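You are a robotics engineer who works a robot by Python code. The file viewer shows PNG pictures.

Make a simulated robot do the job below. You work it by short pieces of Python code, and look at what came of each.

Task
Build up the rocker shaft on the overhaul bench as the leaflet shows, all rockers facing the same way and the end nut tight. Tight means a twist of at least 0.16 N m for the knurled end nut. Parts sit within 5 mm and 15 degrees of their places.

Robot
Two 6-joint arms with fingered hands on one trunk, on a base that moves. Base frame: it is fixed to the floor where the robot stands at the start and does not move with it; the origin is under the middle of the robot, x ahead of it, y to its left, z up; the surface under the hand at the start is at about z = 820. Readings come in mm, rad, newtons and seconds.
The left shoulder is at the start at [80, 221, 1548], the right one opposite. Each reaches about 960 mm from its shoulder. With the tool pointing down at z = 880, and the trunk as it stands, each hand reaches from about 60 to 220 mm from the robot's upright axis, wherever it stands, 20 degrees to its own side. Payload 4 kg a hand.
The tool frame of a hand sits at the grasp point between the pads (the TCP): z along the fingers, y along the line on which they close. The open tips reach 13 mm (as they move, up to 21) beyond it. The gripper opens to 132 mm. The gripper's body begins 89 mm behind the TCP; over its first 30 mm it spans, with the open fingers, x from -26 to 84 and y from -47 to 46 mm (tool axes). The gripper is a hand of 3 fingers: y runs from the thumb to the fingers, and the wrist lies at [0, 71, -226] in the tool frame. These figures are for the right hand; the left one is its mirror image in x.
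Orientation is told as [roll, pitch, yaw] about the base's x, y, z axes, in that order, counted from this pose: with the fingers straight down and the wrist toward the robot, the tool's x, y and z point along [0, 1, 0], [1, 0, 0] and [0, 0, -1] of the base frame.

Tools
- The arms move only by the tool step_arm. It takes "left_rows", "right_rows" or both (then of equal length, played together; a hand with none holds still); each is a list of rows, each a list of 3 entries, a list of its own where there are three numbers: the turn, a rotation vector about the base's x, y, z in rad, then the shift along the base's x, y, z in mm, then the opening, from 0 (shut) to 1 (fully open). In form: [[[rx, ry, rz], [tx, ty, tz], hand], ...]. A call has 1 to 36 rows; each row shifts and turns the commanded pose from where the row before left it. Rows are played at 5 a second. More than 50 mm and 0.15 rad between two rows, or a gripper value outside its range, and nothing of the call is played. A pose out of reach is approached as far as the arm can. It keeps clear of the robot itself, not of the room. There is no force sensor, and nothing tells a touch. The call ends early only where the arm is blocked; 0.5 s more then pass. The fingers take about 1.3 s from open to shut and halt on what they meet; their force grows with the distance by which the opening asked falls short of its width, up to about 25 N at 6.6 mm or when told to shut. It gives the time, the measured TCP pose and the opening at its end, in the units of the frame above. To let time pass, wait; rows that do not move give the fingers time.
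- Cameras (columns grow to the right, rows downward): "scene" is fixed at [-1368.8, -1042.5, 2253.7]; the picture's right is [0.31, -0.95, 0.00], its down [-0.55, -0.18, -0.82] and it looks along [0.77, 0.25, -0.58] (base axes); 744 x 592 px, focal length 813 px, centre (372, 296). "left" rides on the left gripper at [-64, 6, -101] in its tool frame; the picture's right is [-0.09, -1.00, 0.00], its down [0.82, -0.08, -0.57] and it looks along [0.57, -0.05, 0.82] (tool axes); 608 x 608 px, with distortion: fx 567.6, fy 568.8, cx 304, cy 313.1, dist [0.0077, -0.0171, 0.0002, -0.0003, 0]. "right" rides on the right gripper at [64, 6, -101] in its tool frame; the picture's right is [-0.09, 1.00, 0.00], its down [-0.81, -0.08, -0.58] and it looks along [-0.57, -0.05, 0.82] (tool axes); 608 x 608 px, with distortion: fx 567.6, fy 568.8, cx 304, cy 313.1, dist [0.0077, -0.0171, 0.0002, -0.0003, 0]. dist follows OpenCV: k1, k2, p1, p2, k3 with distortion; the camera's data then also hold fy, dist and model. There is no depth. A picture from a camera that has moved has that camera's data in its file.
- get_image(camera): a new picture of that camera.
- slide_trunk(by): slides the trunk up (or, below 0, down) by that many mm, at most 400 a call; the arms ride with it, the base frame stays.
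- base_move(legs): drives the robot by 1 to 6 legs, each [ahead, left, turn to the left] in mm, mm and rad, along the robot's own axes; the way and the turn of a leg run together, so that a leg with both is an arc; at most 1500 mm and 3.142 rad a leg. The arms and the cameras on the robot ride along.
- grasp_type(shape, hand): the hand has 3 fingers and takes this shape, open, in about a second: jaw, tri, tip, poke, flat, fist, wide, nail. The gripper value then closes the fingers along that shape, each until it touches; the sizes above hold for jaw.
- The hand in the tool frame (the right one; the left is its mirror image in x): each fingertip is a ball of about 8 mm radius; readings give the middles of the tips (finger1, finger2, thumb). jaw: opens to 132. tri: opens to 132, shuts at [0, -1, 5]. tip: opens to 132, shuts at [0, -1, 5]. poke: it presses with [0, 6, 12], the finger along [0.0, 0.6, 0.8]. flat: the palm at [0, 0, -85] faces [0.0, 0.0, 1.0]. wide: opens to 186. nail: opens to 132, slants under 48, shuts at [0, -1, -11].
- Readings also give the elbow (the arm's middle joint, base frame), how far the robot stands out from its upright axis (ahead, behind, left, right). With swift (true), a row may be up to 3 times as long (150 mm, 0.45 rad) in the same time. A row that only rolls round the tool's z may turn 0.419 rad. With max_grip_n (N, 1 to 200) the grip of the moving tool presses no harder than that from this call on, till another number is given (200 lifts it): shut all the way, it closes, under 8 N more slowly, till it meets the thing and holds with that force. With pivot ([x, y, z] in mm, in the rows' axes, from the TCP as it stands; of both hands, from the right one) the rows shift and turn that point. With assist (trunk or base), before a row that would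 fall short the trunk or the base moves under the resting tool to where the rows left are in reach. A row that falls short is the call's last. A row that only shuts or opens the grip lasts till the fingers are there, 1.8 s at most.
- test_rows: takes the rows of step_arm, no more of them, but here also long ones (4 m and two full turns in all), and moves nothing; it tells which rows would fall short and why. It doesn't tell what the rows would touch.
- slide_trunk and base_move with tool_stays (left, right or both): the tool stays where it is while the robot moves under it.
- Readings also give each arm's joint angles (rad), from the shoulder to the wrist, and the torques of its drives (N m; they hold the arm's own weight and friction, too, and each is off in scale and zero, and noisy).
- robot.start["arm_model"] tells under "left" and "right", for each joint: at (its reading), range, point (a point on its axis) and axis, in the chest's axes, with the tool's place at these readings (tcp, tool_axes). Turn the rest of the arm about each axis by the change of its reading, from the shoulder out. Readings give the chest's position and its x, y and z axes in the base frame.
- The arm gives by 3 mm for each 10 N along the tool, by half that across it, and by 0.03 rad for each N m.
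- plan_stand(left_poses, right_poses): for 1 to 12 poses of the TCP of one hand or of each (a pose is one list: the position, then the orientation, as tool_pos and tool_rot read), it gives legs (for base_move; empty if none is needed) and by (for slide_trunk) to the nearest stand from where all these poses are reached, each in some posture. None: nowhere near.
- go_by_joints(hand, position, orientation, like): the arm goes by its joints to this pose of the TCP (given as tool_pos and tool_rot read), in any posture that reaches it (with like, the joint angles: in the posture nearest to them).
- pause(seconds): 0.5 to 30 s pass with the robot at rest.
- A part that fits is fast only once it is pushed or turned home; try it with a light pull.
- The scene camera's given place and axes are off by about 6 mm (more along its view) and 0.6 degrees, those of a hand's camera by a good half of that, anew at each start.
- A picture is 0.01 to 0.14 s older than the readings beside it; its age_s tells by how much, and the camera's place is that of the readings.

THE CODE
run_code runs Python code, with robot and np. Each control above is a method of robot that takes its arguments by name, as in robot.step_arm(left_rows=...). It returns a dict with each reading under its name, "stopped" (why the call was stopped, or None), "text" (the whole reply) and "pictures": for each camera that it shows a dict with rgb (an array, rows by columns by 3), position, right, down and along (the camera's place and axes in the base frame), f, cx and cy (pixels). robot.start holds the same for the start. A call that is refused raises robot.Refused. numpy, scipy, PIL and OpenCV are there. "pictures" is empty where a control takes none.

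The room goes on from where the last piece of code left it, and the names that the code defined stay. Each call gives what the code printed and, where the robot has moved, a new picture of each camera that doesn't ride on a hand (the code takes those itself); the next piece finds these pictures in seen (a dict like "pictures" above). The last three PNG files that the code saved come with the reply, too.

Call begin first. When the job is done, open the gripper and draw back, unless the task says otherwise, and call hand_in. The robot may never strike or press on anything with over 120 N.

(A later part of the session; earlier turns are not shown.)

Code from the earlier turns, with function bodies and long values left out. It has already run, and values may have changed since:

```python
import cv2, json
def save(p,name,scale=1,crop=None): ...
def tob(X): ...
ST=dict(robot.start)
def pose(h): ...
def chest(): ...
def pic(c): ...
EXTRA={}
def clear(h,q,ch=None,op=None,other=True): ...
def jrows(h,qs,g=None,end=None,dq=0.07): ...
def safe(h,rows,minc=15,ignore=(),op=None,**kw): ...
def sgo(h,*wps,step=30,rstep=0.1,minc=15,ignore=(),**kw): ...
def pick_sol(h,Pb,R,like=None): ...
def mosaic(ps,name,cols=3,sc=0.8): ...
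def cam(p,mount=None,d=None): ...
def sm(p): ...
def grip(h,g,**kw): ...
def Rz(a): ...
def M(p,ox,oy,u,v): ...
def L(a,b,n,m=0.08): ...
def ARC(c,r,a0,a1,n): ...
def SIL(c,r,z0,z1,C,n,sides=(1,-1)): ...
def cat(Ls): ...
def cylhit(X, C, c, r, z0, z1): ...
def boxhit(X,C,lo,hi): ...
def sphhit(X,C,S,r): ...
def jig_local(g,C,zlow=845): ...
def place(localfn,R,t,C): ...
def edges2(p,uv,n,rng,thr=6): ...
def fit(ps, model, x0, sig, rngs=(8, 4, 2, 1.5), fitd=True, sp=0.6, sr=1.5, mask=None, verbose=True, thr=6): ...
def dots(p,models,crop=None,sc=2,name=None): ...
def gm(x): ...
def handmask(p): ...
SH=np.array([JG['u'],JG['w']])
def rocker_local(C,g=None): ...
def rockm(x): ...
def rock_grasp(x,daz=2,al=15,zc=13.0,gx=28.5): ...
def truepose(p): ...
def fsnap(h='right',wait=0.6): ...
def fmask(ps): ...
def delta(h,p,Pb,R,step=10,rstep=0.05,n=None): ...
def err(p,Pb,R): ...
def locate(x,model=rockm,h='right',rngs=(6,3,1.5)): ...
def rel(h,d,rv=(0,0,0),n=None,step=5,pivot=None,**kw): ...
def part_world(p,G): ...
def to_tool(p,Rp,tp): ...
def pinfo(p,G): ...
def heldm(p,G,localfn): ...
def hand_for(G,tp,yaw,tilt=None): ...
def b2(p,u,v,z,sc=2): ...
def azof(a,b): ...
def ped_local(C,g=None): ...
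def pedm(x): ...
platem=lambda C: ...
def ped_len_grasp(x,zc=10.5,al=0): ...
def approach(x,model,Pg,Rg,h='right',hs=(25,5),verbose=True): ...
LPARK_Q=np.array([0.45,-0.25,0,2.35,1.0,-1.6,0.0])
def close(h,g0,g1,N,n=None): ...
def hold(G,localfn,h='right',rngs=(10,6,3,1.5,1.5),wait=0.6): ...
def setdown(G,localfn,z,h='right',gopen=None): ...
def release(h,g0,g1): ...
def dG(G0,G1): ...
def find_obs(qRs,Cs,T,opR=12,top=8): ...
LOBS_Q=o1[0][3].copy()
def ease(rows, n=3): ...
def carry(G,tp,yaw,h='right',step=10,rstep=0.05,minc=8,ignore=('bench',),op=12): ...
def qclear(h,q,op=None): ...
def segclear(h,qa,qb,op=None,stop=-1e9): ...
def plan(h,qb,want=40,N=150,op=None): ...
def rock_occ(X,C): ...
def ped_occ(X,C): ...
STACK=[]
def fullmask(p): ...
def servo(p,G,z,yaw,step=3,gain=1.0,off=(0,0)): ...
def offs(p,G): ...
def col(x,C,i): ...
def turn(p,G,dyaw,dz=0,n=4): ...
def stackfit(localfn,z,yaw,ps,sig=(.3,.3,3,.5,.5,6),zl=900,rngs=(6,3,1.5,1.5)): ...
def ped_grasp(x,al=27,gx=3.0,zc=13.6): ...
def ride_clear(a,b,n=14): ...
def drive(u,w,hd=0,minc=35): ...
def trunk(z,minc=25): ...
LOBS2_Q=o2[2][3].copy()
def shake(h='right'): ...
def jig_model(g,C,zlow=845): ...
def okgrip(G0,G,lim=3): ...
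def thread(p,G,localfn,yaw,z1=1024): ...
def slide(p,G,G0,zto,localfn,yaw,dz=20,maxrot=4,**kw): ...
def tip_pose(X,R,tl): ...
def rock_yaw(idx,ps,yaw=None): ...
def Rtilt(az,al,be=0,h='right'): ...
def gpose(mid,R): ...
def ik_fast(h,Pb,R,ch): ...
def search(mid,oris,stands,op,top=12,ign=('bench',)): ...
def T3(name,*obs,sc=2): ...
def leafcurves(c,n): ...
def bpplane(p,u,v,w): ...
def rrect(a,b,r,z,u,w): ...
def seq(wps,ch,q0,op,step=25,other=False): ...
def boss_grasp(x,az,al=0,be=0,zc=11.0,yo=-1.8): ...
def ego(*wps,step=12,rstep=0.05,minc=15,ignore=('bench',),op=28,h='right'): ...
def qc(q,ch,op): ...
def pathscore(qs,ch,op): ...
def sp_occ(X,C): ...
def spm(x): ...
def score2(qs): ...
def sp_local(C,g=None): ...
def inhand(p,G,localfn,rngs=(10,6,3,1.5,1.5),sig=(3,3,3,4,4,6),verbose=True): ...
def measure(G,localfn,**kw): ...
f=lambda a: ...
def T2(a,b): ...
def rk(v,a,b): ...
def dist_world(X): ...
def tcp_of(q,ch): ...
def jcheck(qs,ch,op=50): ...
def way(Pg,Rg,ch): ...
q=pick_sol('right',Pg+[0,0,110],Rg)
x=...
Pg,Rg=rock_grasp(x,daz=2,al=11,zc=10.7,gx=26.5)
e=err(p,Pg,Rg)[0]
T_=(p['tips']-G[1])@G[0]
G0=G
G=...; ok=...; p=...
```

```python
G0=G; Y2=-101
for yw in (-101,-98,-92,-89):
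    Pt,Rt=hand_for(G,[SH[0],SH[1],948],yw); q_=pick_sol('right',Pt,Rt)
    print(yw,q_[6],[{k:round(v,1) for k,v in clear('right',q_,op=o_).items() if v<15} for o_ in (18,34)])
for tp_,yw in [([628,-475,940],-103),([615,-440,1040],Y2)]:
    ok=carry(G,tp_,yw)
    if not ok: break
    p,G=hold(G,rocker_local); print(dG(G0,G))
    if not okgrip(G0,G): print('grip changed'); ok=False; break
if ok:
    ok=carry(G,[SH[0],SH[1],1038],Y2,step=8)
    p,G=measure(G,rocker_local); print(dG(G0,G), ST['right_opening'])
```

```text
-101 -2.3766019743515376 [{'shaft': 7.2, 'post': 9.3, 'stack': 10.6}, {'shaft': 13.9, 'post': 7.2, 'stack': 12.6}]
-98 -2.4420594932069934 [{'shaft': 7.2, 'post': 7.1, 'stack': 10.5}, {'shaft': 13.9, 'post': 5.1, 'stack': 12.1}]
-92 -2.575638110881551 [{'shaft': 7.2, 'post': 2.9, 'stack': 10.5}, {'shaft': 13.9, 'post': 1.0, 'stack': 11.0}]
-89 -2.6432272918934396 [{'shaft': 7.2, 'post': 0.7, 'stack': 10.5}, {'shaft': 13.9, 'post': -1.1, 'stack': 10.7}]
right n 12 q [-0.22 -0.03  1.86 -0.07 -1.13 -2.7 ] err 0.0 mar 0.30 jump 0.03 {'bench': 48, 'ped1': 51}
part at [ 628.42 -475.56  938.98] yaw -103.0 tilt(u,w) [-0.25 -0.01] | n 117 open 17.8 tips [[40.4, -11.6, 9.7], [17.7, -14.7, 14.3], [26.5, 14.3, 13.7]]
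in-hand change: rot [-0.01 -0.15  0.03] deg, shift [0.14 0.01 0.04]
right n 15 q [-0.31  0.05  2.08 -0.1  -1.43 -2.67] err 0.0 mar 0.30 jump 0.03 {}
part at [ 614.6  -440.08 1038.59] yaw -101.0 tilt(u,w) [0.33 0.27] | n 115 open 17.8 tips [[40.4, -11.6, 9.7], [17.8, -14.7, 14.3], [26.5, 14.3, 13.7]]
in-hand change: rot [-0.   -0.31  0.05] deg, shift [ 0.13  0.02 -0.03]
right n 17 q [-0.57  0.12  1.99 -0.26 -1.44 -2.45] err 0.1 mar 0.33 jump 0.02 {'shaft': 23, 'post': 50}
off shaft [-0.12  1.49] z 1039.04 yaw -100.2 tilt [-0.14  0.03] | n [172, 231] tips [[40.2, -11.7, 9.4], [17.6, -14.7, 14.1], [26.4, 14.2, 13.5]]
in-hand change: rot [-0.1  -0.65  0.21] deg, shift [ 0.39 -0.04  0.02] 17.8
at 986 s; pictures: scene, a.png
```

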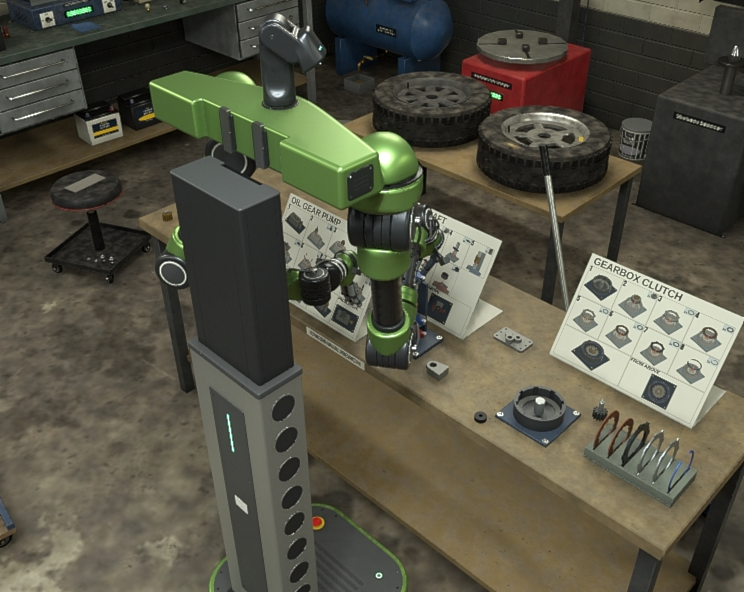

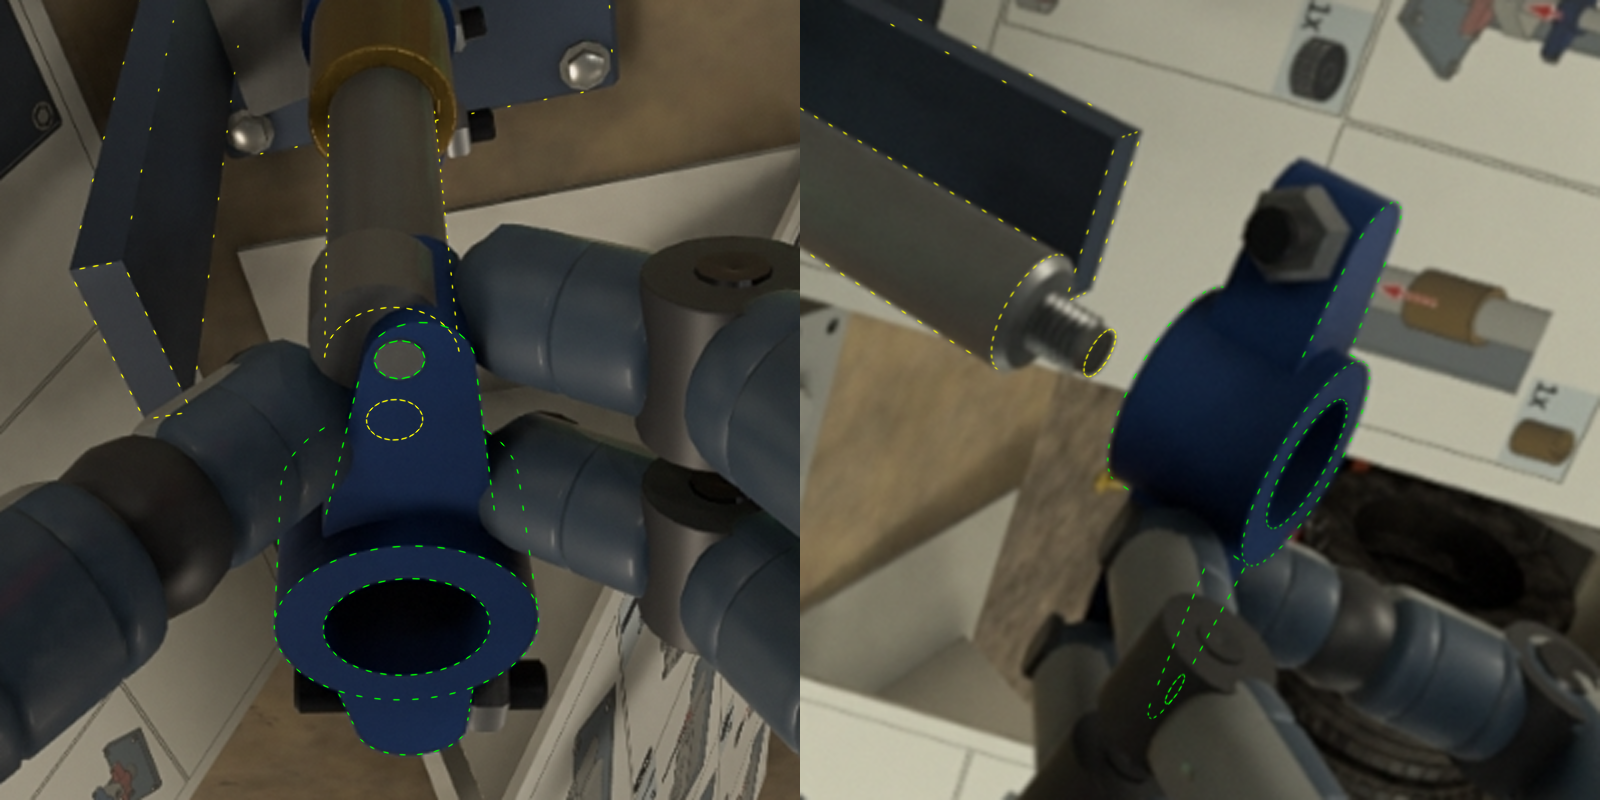

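```python
p,G,G0,ok=thread(p,G,rocker_local,Y2); print(ok)
if ok: p,G,ok=slide(p,G,G0,990,rocker_local,Y2,dz=8)
if ok: p,G,ok=slide(p,G,G0,960,rocker_local,Y2,dz=16)
print(ok, {k:round(v,1) for k,v in clear('right',np.array(ST['right_joint angles'])).items() if v<50})
```

```text
off shaft [-0.43 -0.61] z 1024.30 yaw -101.3 tilt [0.05 0.18] | n [152, 205] tips [[40.2, -11.7, 9.4], [17.6, -14.7, 14.2], [26.4, 14.2, 13.6]]
off shaft [0.08 0.42] z 1018.44 yaw -100.7 tilt [-0.19 -0.09] | n [152, 190] tips [[40.2, -11.7, 9.4], [17.6, -14.7, 14.2], [26.4, 14.2, 13.6]]
off shaft [0.01 0.04] z 1013.31 yaw -101.1 tilt [-0.6  -0.79] | n [144, 179] tips [[40.2, -11.7, 9.4], [17.5, -14.8, 13.9], [26.3, 14.2, 13.3]]
in-hand change: rot [ 0.28  0.72 -0.2 ] deg, shift [-0.04  0.18  0.52]
off shaft [ 0.07 -0.14] z 1005.82 yaw -100.8 tilt [0.18 0.15] | n [149, 173] tips [[40.4, -12.1, 9.7], [17.5, -14.8, 14.0], [26.4, 14.2, 13.5]]
in-hand change: rot [-0.26 -0.28  0.13] deg, shift [ 0.17 -0.04 -0.03]
True
off shaft [ 0.06 -0.04] z 997.66 yaw -100.5 tilt [0.12 0.02] | n [163, 175] tips [[40.6, -12.1, 9.9], [17.6, -14.7, 14.2], [26.6, 14.2, 13.7]]
    in-hand change: rot [-0.28 -0.16  0.4 ] deg, shift [-0.07 -0.18 -0.11]
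off shaft [-0.01  0.04] z 990.84 yaw -100.8 tilt [0.04 0.07] | n [146, 159] tips [[40.5, -12.1, 9.9], [17.6, -14.8, 14.2], [26.4, 14.1, 13.7]]
    in-hand change: rot [-0.16 -0.18  0.12] deg, shift [ 0.05  0.   -0.16]
off shaft [-0.04  0.06] z 974.27 yaw -101.1 tilt [0.04 0.15] | n [137, 172] tips [[40.5, -12.1, 9.8], [17.6, -14.9, 14.1], [26.3, 14.1, 13.6]]
    in-hand change: rot [-0.15 -0.25 -0.12] deg, shift [ 0.13  0.14 -0.07]
off shaft [ 0.26 -0.02] z 959.59 yaw -100.1 tilt [-0.08  0.17] | n [154, 173] tips [[40.4, -12.4, 9.8], [17.4, -14.8, 14.1], [26.6, 14.1, 13.5]]
    in-hand change: rot [-0.05 -0.34  0.87] deg, shift [ 0.08 -0.24 -0.07]
True {'shaft': 8.8, 'post': 9.3, 'stack': 21.6}
at 1000 s; pictures: scene, a.png
```

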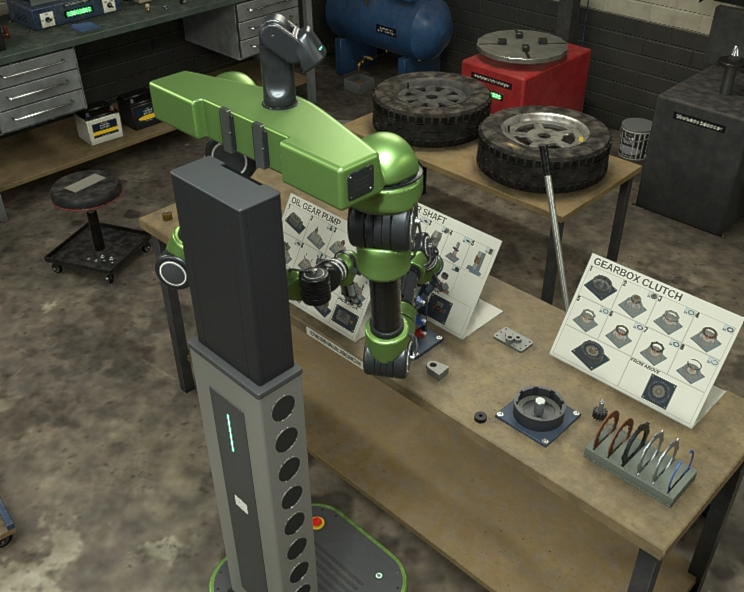

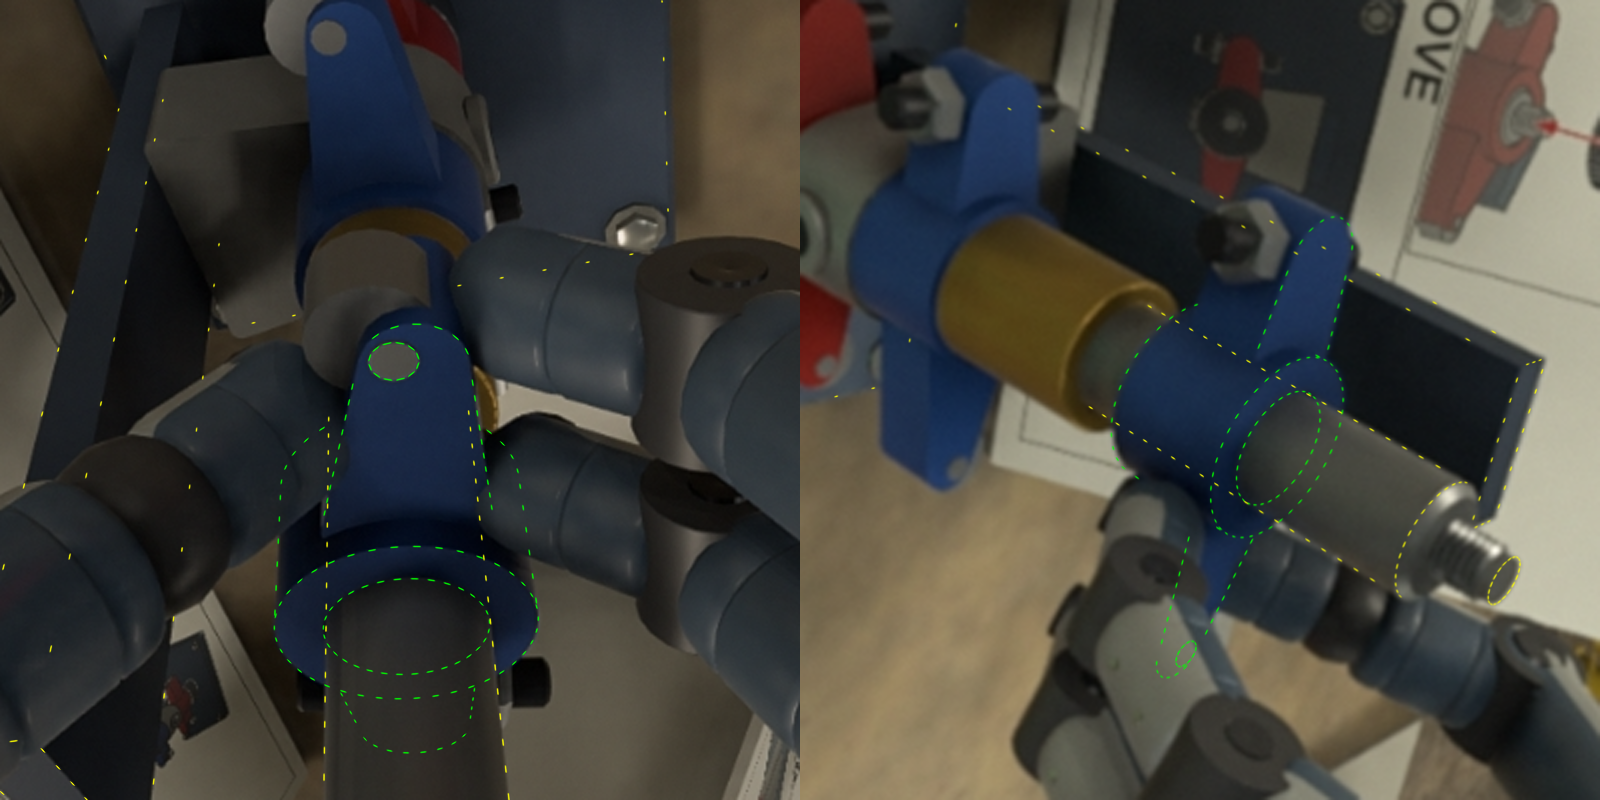

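```python
turn(p,G,10.5,dz=-6,n=5)
p,G=measure(G,rocker_local,rngs=(4,2,1.5)); print(dG(G0,G))
o,z,t=offs(p,G)
rel('right',[0,0,947.8-z],n=3)
p,G=measure(G,rocker_local,rngs=(4,2,1.5),name='b.png'); print(dG(G0,G))
print({k:round(v,1) for k,v in clear('right',np.array(ST['right_joint angles'])).items() if v<50})
o,z,t=offs(p,G)
if z<950:
    release('right',0.1,0.19)
    rel('right',[0,-2,0.5],n=1)
    release('right',0.2,0.27)
    rel('right',[0,-45,6]); rel('right',[0,-15,30])
    p=fsnap('right'); l=pic('left'); l['op']=ST['left_opening']; cam(l)
    S5=stackfit(rocker_local,948,-90,[p,l])
```

```text
off shaft [-0.   -0.02] z 953.15 yaw -90.0 tilt [0.17 0.3 ] | n [142, 187] tips [[40.4, -12.4, 9.7], [17.4, -14.8, 14.0], [26.7, 14.0, 13.4]]
in-hand change: rot [-0.06 -0.19  0.81] deg, shift [ 0.   -0.18  0.07]
off shaft [-0.13  0.02] z 947.99 yaw -90.2 tilt [0.12 0.21] | n [141, 183] tips [[40.6, -12.3, 9.8], [17.5, -14.9, 14.1], [26.7, 14.0, 13.5]]
in-hand change: rot [-0.02 -0.13  0.56] deg, shift [-0.06 -0.04  0.04]
{'shaft': 9.4, 'post': 2.8, 'stack': 9.6}
seated: off [-0.03 -0.05] z 945.90 yaw -89.1 tilt [-0.08  0.19]
at 1013 s; pictures: scene, b.png, a.png
```

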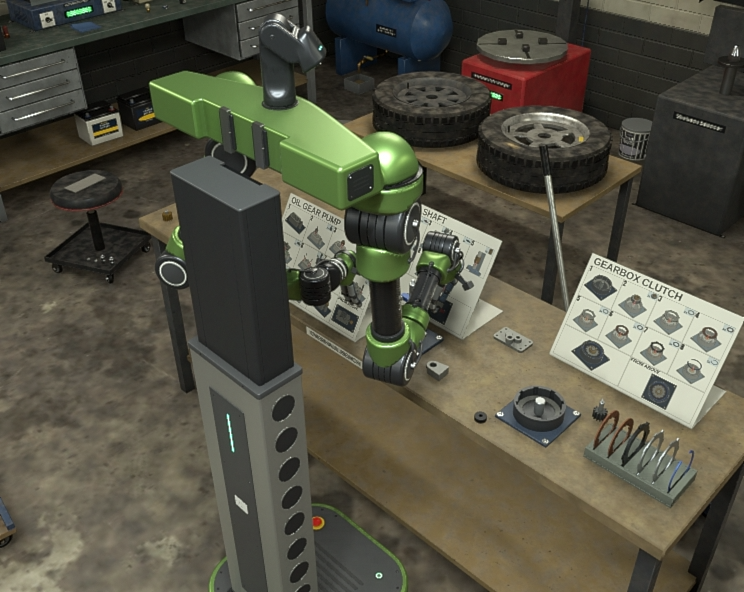

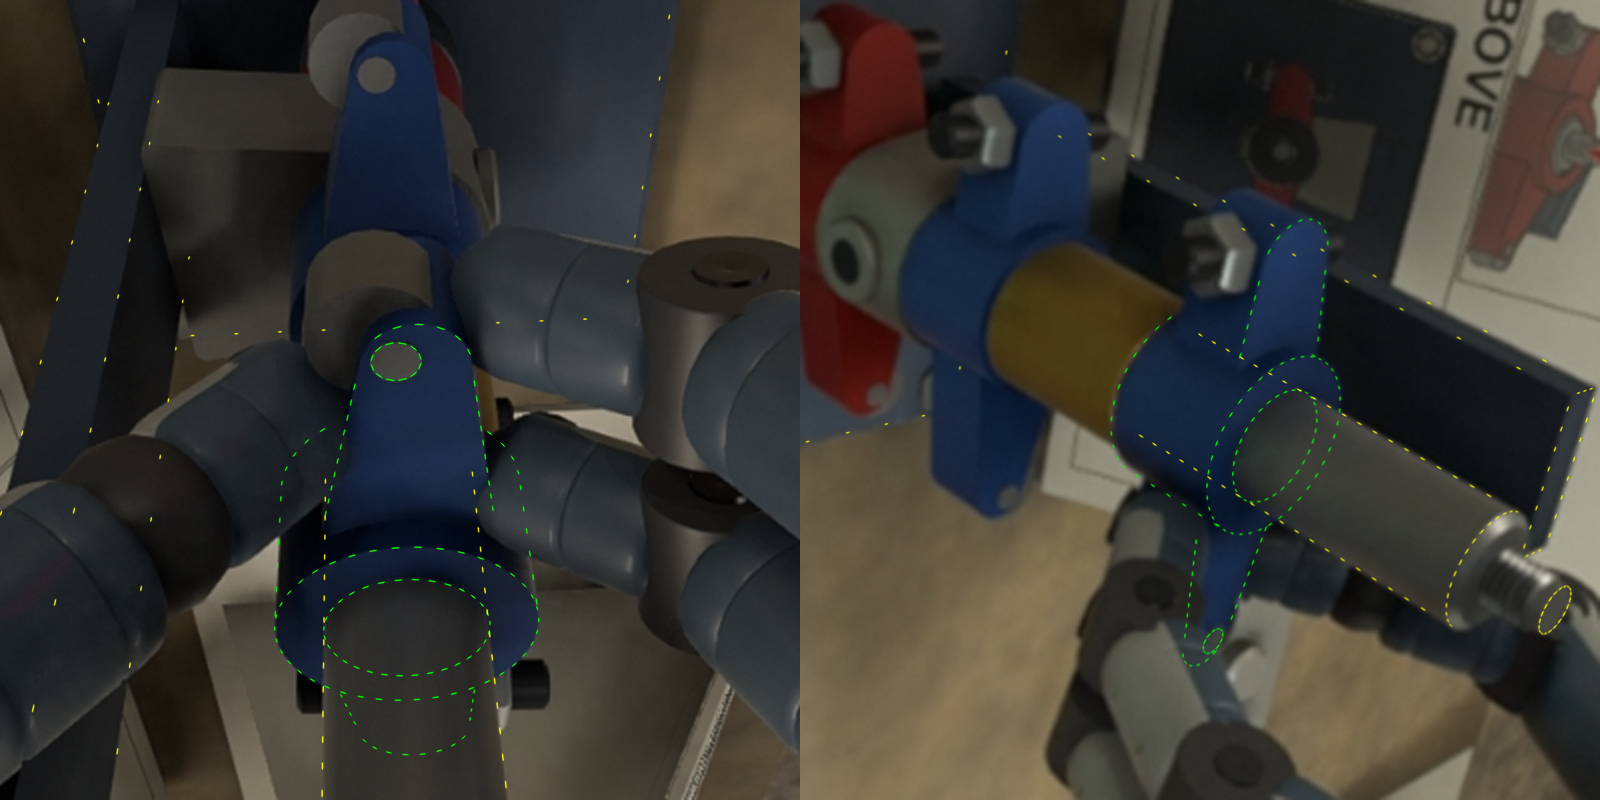

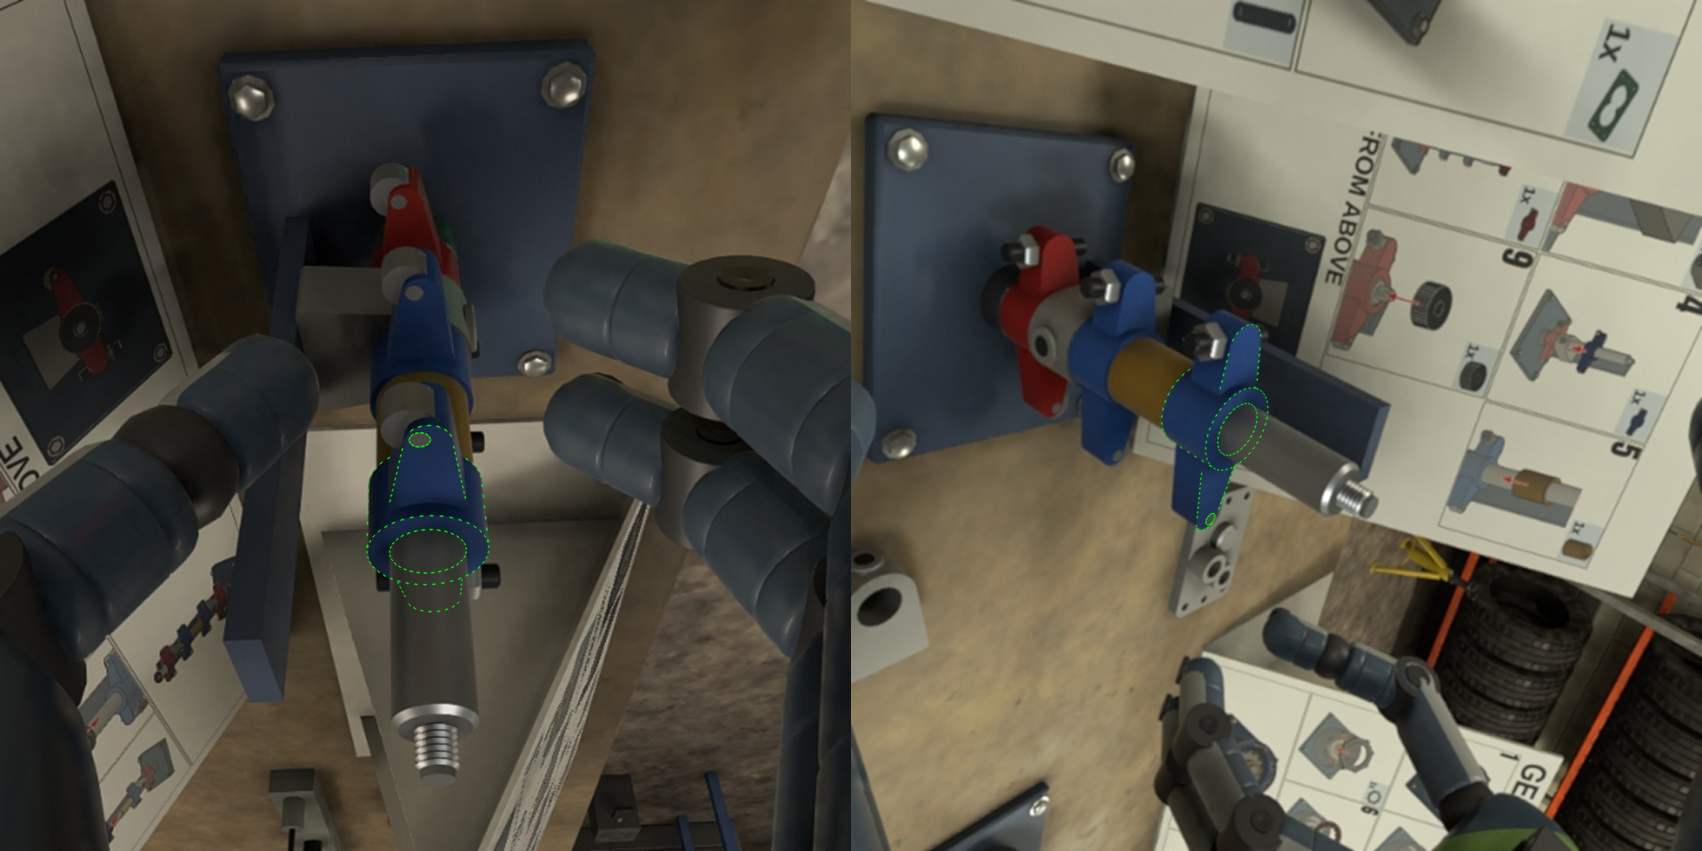

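```python
STACK.append(S5)
ok=sgo('right',(tob(pose('right')[0])+[-10,-50,30],None),minc=10)
p=fsnap('right'); save(p,'b.png',1.0)
stands=[(u_,w_,hd,z_) for u_ in (20,60,110) for w_ in (-500,-400,-320,-200) for hd in (-40,-20,0,20) for z_ in (1500,1580)]
print('az -84'); _=search([539,-473,833],[(-84,al,0) for al in (10,20,27)],stands,56,top=8,ign=('bench','ped1'))
print('az 96'); _=search([539,-473,833],[(96,al,0) for al in (-10,-20,-27)],stands,56,top=8,ign=('bench','ped1'))
print('top az0'); _=search([SH[0],SH[1],1052],[(0,al,0) for al in (10,20,27)],stands,36,top=8,ign=('bench','ped1','shaft'))
```

```text
right n 2 q [-0.26 -0.03  2.09  0.06 -1.35 -2.87] err 0.0 mar 0.13 jump 0.07 {}
az -84
39 stack (20, -500, 20, 1580) (-84, 10, 0) [-0.33  0.09  1.14 -0.69 -0.81 -2.25] 0.75
39 stack (60, -500, 20, 1580) (-84, 10, 0) [-0.4   0.    1.25 -0.7  -0.87 -2.2 ] 0.8
39 stack (60, -500, 0, 1580) (-84, 10, 0) [-0.71  0.25  0.94 -0.73 -0.79 -2.18] 0.82
39 stack (110, -500, 0, 1580) (-84, 10, 0) [-0.79  0.13  1.1  -0.72 -0.87 -2.14] 0.86
39 stack (110, -500, 20, 1580) (-84, 10, 0) [-0.51 -0.09  1.35 -0.72 -0.94 -2.11] 0.9
39 stack (110, -500, -20, 1580) (-84, 10, 0) [-1.03  0.37  0.76 -0.76 -0.73 -2.14] 0.72
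39 stack (20, -500, 0, 1580) (-84, 10, 0) [-0.65  0.37  0.75 -0.75 -0.71 -2.18] 0.72
39 stack (110, -500, -40, 1500) (-84, 10, 0) [-1.26  0.44  0.91 -0.57 -0.83 -2.46] 0.54
az 96
22 stack (60, -320, 0, 1580) (96, -10, 0) [-0.24  0.47  0.58 -0.05 -1.77  0.2 ] 0.24
22 stack (60, -500, 20, 1580) (96, -10, 0) [-0.22  0.42  0.67  0.18 -1.79  0.5 ] 0.22
22 stack (60, -200, 0, 1580) (96, -10, 0) [ 0.01  0.4   0.7  -0.21 -1.79 -0.03] 0.22
22 stack (20, -200, 20, 1580) (96, -10, 0) [ 0.45  0.28  0.88 -0.28 -1.83 -0.12] 0.17
22 stack (20, -400, 20, 1580) (96, -10, 0) [ 0.01  0.38  0.73  0.02 -1.83  0.3 ] 0.18
22 stack (110, -400, 0, 1580) (96, -10, 0) [-0.43  0.37  0.76  0.09 -1.84  0.38] 0.17
22 stack (110, -500, 20, 1580) (96, -10, 0) [-0.28  0.25  0.93  0.22 -1.87  0.58] 0.14
22 stack (20, -320, 20, 1580) (96, -10, 0) [ 0.18  0.3   0.86 -0.1  -1.87  0.13] 0.14
top az0
41 gp (110, -500, 20, 1500) (0, 27, 0) [-0.5   0.02  2.06  0.17 -1.28  2.27] 0.5
41 gp (60, -500, -40, 1500) (0, 27, 0) [-1.23  0.66  1.11  0.44 -1.08  1.86] 0.63
41 gp (110, -400, -20, 1580) (0, 27, 0) [-0.87  0.19  1.61  0.45 -1.1   1.86] 0.9
41 gp (110, -500, -40, 1580) (0, 27, 0) [-1.28  0.51  1.14  0.45 -0.94  1.85] 0.59
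41 gp (20, -400, -20, 1500) (0, 27, 0) [-0.79  0.44  1.48  0.48 -1.25  1.84] 0.76
41 gp (20, -500, -20, 1580) (0, 27, 0) [-0.94  0.57  1.03  0.45 -0.9   1.84] 0.92
41 gp (110, -400, -40, 1500) (0, 27, 0) [-1.12  0.4   1.55  0.49 -1.28  1.84] 0.73
41 gp (20, -400, 20, 1580) (0, 27, 0) [-0.13 -0.02  1.86  0.46 -1.16  1.84] 0.71
at 1014 s; pictures: scene, b.png
```

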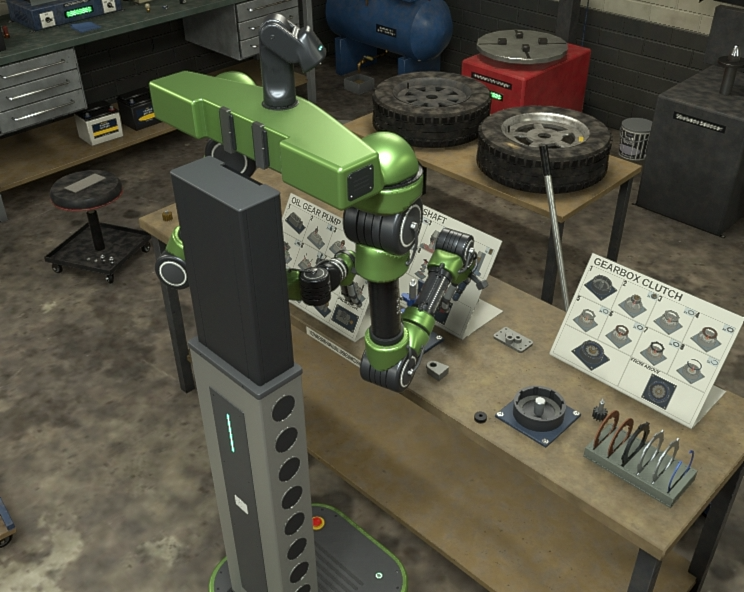

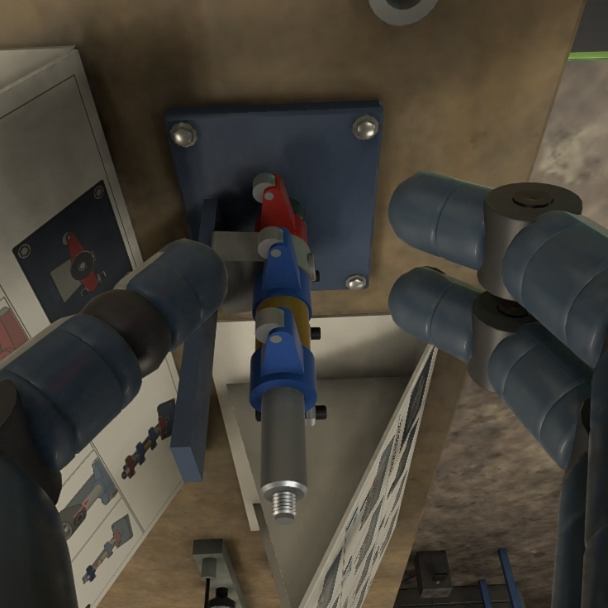

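```python
sgo('right',(tob(pose('right')[0])+[-20,-10,70],None),minc=20)
ok=safe('left',jrows('left',plan('left',LPARK_Q)),25)
if ok:
    trunk(1570); drive(60,-330,0)
    ok=safe('left',jrows('left',plan('left',LOBS2_Q)),25)
x=np.array([539,-473,819.5,-84.])
Pg,Rg=ped_len_grasp(x,al=-4)
ped_ex=EXTRA.pop('ped1')
q=pick_sol('right',Pg+[0,0,70],Rg); print(q)
_=seq([(Pg+[0,0,70],Rg),(Pg,Rg)],chest(),q,74)
grip('right',0.56)
ok=safe('right',jrows('right',plan('right',q),end=(Pg+[0,0,70],Rg)),22)
p=fsnap('right'); x=fit([p],lambda x_,C,i:pedm(x_)(C),x,[5,5,.01,5],rngs=(16,8,4,2,1.5),mask=fmask([p]))
dots(p,[pedm(x)],sc=1.3,name='a.png')
```

```text
right n 3 q [-0.24  0.02  2.27  0.07 -1.58 -2.87] err 0.0 mar 0.13 jump 0.08 {}
plan clearance 42 via 1
left n 43 q [ 0.45 -0.25  2.35  1.   -1.6   0.  ] err 0.1 mar 0.22 jump 0.07 {'gp': 42}
chest [-81.8, -411.8, 1567.9] None
{}
base [  59.3 -328.8    0.1] None
plan clearance 53 via 0
left n 29 q [ 0.28  0.09  2.01  1.24 -1.42  1.99] err 0.0 mar 0.22 jump 0.07 {'gp': 53}
[-0.33  0.06  0.    1.43 -0.69 -1.61 -1.3 ]
right n 3 q [-0.33  0.13  1.14 -0.7  -1.43 -1.15] err 0.0 mar 0.46 jump 0.11 {'bench': 1, 'jig': 7, 'stack': 35}
plan clearance 35 via 1
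right n 24 q [-0.33  0.06  1.43 -0.69 -1.61 -1.3 ] err 0.0 mar 0.20 jump 0.07 {'stack': 35}
fit n 113 med px 0.14 x [ 537.59 -473.79  819.5   -85.48] sd [0.6  0.6  0.01 0.12]
at 1041 s; pictures: scene, a.png
```

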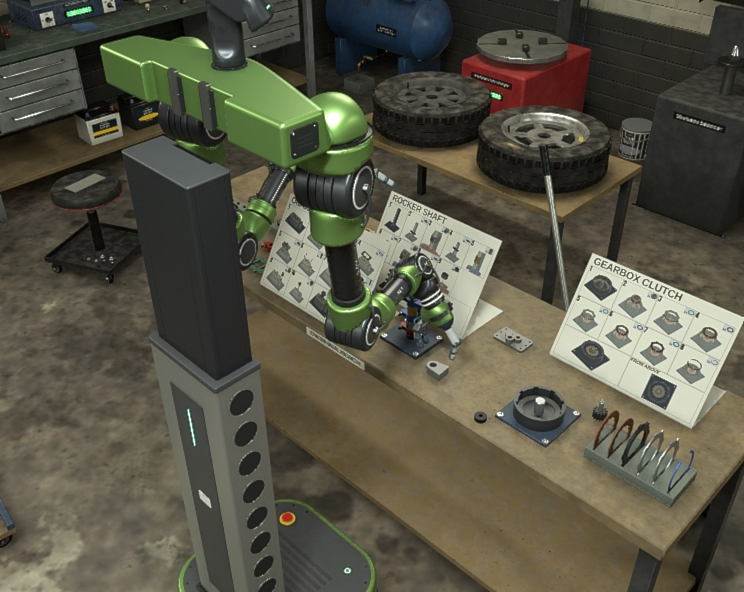

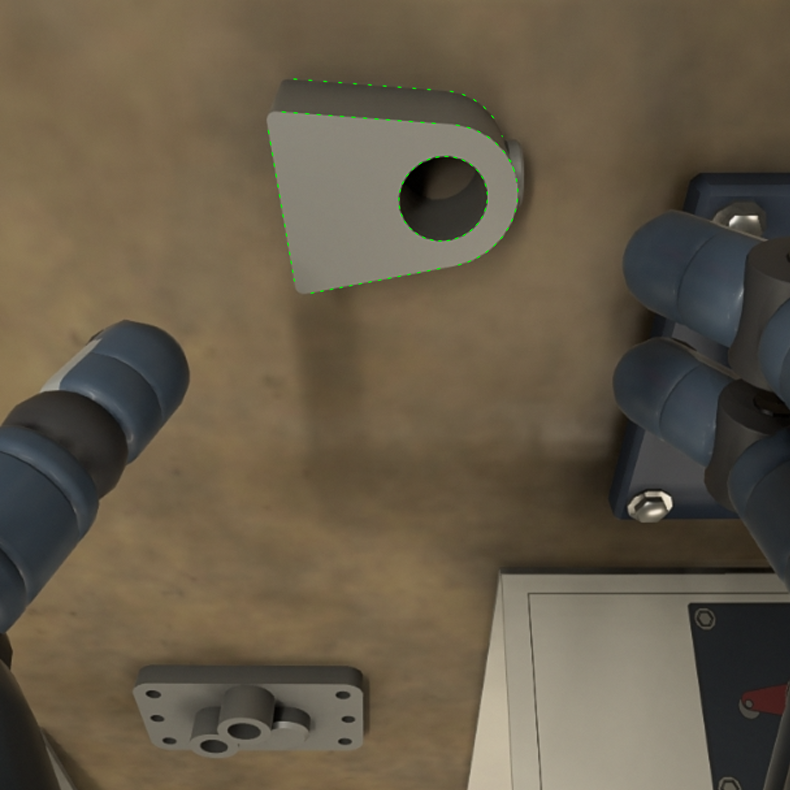

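```python
Pg,Rg=ped_len_grasp(x,al=-4)
ok=sgo('right',(Pg+[0,0,32],Rg),step=12,minc=10)
p=approach(x,pedm,Pg,Rg,hs=(32,12))
G=to_tool(p,Rz(np.radians(x[3])),x[:3]); T_=(p['tips']-G[1])@G[0]; print('tips',np.round(T_,1).tolist())
dots(p,[pedm(x)],sc=1.2,name='b.png')
close('right',0.56,0.34,18)
p,G=hold(G,ped_local); G0=G
rel('right',[0,-2,10],n=5)
p,G=hold(G,ped_local); print(dG(G0,G))
dots(p,[heldm(p,G,ped_local)],sc=1.2,name='a.png')
for yw in (-15,-8,0):
    Pt,Rt=hand_for(G,[585,-580,819.5],yw); q_=pick_sol('right',Pt,Rt); print(yw,q_)
```

```text
right n 4 q [-0.33  0.09  1.28 -0.69 -1.53 -1.2 ] err 0.0 mar 0.42 jump 0.04 {'bench': 33, 'jig': 33, 'stack': 35}
d [-0.54 -0.24 -0.72  0.57  0.41  0.63] err (array([ -0.13,   0.31, -11.71]), array([-0.14, -0.02,  0.01]))
d [ 0.23 -0.53 -0.87  1.21  1.24  0.36] err (array([-0.2 , -0.92,  0.3 ]), array([-0.15, -0.01,  0.05]))
tips [[-33.5, -11.0, 9.9], [-34.6, 12.4, 9.6], [56.9, -0.1, 10.8]]
part at [ 537.55 -473.15  821.17] yaw -87.0 tilt(u,w) [1.89 0.06] | n 105 open 49.2 tips [[-19.0, -13.6, 7.4], [-23.9, 10.9, 9.9], [42.8, 0.2, 11.2]]
part at [ 538.42 -476.05  831.2 ] yaw -87.1 tilt(u,w) [1.82 0.15] | n 110 open 49.2 tips [[-19.0, -13.7, 7.5], [-23.8, 10.8, 10.0], [42.9, 0.1, 11.2]]
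in-hand change: rot [ 0.04 -0.11 -0.04] deg, shift [-0.04  0.08 -0.09]
-15 [ 0.11  0.08  0.    1.19 -0.   -0.57 -2.97]
-8 None
0 [ 0.15  0.1   0.    1.16  0.34 -0.61  2.79]
at 1052 s; pictures: scene, b.png, a.png
```

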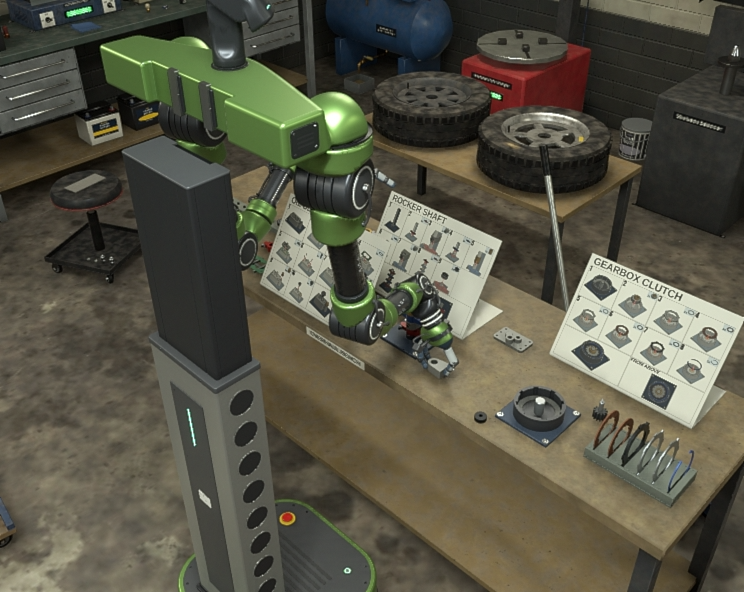

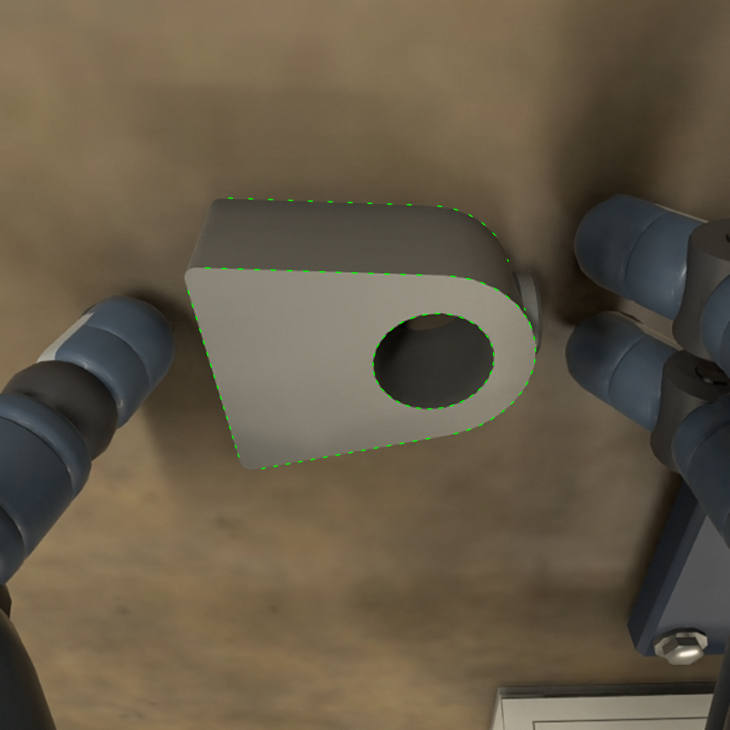

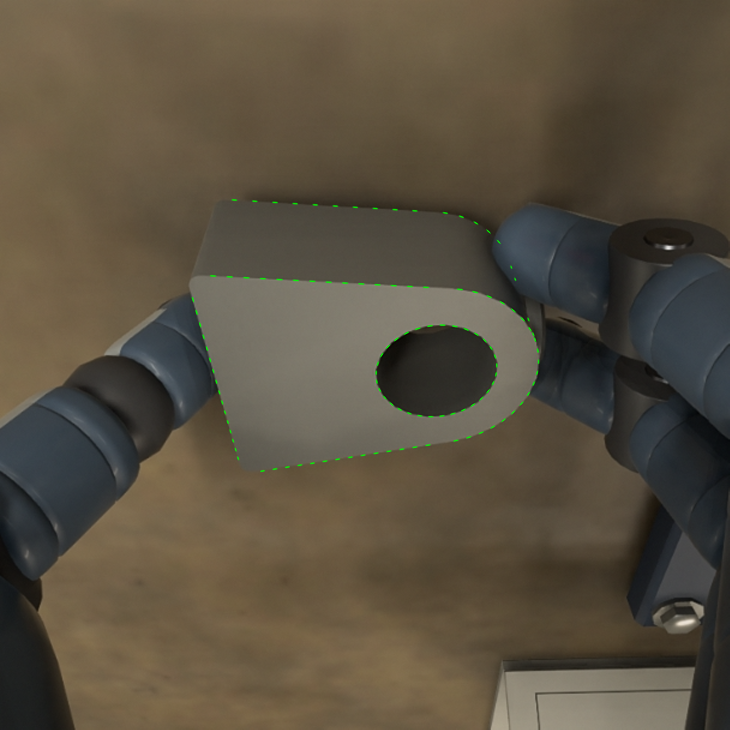

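```python
for pos in [(585,-530),(600,-570),(560,-560)]:
  for yw in (-24,-18,-12):
    Pt,Rt=hand_for(G,[pos[0],pos[1],819.5],yw); S_=ik_fast('right',Pt,Rt,chest())
    P2,R2=ped_grasp([pos[0],pos[1],819.5,yw],al=22); S2_=ik_fast('right',P2,R2,chest()); S3_=ik_fast('right',P2+[0,0,60],R2,chest())
    f=lambda S,op:[(round(m_,2),round(q_[6],2),{k:round(v) for k,v in clear('right',q_,op=op).items() if v<45 and k!='bench'}) for q_,m_ in S]
    print(pos,yw,f(S_,74),f(S2_,56),f(S3_,56))
```

```text
(585, -530) -24 [(0.56, np.float64(-2.45), {})] [(0.51, np.float64(-0.55), {})] [(0.35, np.float64(-0.7), {})]
(585, -530) -18 [(0.36, np.float64(-2.64), {})] [(0.57, np.float64(-0.64), {})] [(0.42, np.float64(-0.78), {})]
(585, -530) -12 [(0.15, np.float64(-2.85), {})] [(0.64, np.float64(-0.72), {})] [(0.5, np.float64(-0.87), {})]
(600, -570) -24 [(0.4, np.float64(-2.6), {})] [(0.58, np.float64(-0.62), {})] [(0.43, np.float64(-0.77), {})]
(600, -570) -18 [(0.19, np.float64(-2.81), {})] [(0.64, np.float64(-0.7), {})] [(0.5, np.float64(-0.85), {})]
(600, -570) -12 [] [(0.72, np.float64(-0.79), {})] [(0.58, np.float64(-0.94), {})]
(560, -560) -24 [(0.42, np.float64(-2.58), {})] [(0.52, np.float64(-0.61), {})] [(0.38, np.float64(-0.75), {})]
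(560, -560) -18 [(0.22, np.float64(-2.78), {})] [(0.59, np.float64(-0.7), {})] [(0.45, np.float64(-0.83), {})]
(560, -560) -12 [(0.0, np.float64(-3.0), {})] [(0.67, np.float64(-0.78), {})] [(0.53, np.float64(-0.92), {})]
at 1052 s; pictures: none, as the robot has not moved
```

```python
G0=G
ok=carry(G,[560,-520,832],-60,op=49) and carry(G,[590,-540,830],-18,op=49)
p,G,x=setdown(G,ped_local,819.5); print(x,dG(G0,G))
release('right',0.38,0.58)
ok=sgo('right',(tob(pose('right')[0])+[0,0,50],None),step=10,ignore=('bench',))
p=fsnap('right'); x=fit([p],lambda x_,C,i:pedm(x_)(C),np.array(x),[3,3,.01,3],rngs=(8,4,2,1.5),mask=fmask([p]))
dots(p,[pedm(x)],sc=1.2,name='b.png')
EXTRA['ped1']=((x[0]+11,x[1]-3),34,844)
Pg,Rg=ped_grasp(x,al=27,gx=3,zc=13.6)
q=pick_sol('right',Pg+[0,0,70],Rg); print(q)
grip('right',0.42)
ok=sgo('right',(tob(pose('right')[0])+[0,0,25],None),(Pg+[0,0,70],Rg),step=20,rstep=0.08,minc=20)
del EXTRA['ped1']
if ok:
    ok=sgo('right',(Pg+[0,0,35],Rg),step=12)
    p=fsnap('right'); x=fit([p],lambda x_,C,i:pedm(x_)(C),np.array(x),[3,3,.01,3],rngs=(8,4,2,1.5),mask=fmask([p]))
    Pg,Rg=ped_grasp(x,al=27,gx=3,zc=13.6)
    p=approach(x,pedm,Pg,Rg,hs=(35,10))
    G=to_tool(p,Rz(np.radians(x[3])),x[:3]); T_=(p['tips']-G[1])@G[0]; print('tips',np.round(T_,1).tolist())
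    dots(p,[pedm(x)],sc=1.2,name='a.png')
```

```text
right n 14 q [-0.17  0.04  1.28 -0.71 -1.06 -1.63] err 0.1 mar 0.54 jump 0.05 {'bench': 12, 'jig': 26, 'stack': 40}
right n 19 q [-0.    0.08  1.23 -0.19 -0.62 -2.7 ] err 0.0 mar 0.31 jump 0.10 {'bench': 10}
part at [ 589.65 -540.97  830.13] yaw -17.9 tilt(u,w) [0.65 0.62] | n 107 open 49.1 tips [[-18.9, -13.7, 7.2], [-23.8, 10.7, 10.0], [42.9, 0.2, 11.4]]
part at [ 590.56 -540.17  820.95] yaw -17.8 tilt(u,w) [ 1.4  -0.89] | n 106 open 48.3 tips [[-18.9, -13.4, 8.0], [-23.4, 11.6, 9.6], [43.4, -0.0, 11.2]]
part at [ 590.15 -540.55  820.61] yaw -17.5 tilt(u,w) [ 1.42 -0.56] | n 107 open 47.6 tips [[-17.5, -12.9, 8.4], [-23.7, 11.0, 9.5], [42.4, 0.7, 10.9]]
[ 590.15 -540.55  819.5   -17.49] in-hand change: rot [-0.44  1.63  0.38] deg, shift [ 0.02 -0.22  0.08]
right n 5 q [ 0.01  0.04  1.4  -0.14 -0.75 -2.75] err 0.0 mar 0.25 jump 0.04 {'bench': 13}
fit n 108 med px 0.16 x [ 590.98 -539.29  819.5   -20.09] sd [0.59 0.59 0.01 0.12]
[-0.28  0.07  0.    1.36 -0.81 -1.57 -0.7 ]
right n 23 q [-0.28  0.07  1.36 -0.81 -1.57 -0.7 ] err 0.0 mar 0.24 jump 0.13 {'ped1': 39}
right n 3 q [-0.28  0.1   1.22 -0.81 -1.49 -0.62] err 0.0 mar 0.47 jump 0.05 {'bench': 34}
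fit n 108 med px 0.19 x [ 590.1  -538.32  819.5   -20.25] sd [0.59 0.59 0.01 0.13]
d [-0.21  0.66 -0.52  0.8   0.25 -0.22] err (array([ -0.4 ,  -0.97, -10.53]), array([-0.2 , -0.21,  0.15]))
d [-0.34  1.19 -0.75  1.05  0.64  0.02] err (array([ 0.06,  0.5 , -1.88]), array([-0.16,  0.27, -0.4 ]))
tips [[-7.6, 35.2, 10.0], [13.8, 36.0, 20.8], [3.0, -37.5, 16.1]]
at 1080 s; pictures: scene, b.png, a.png
```

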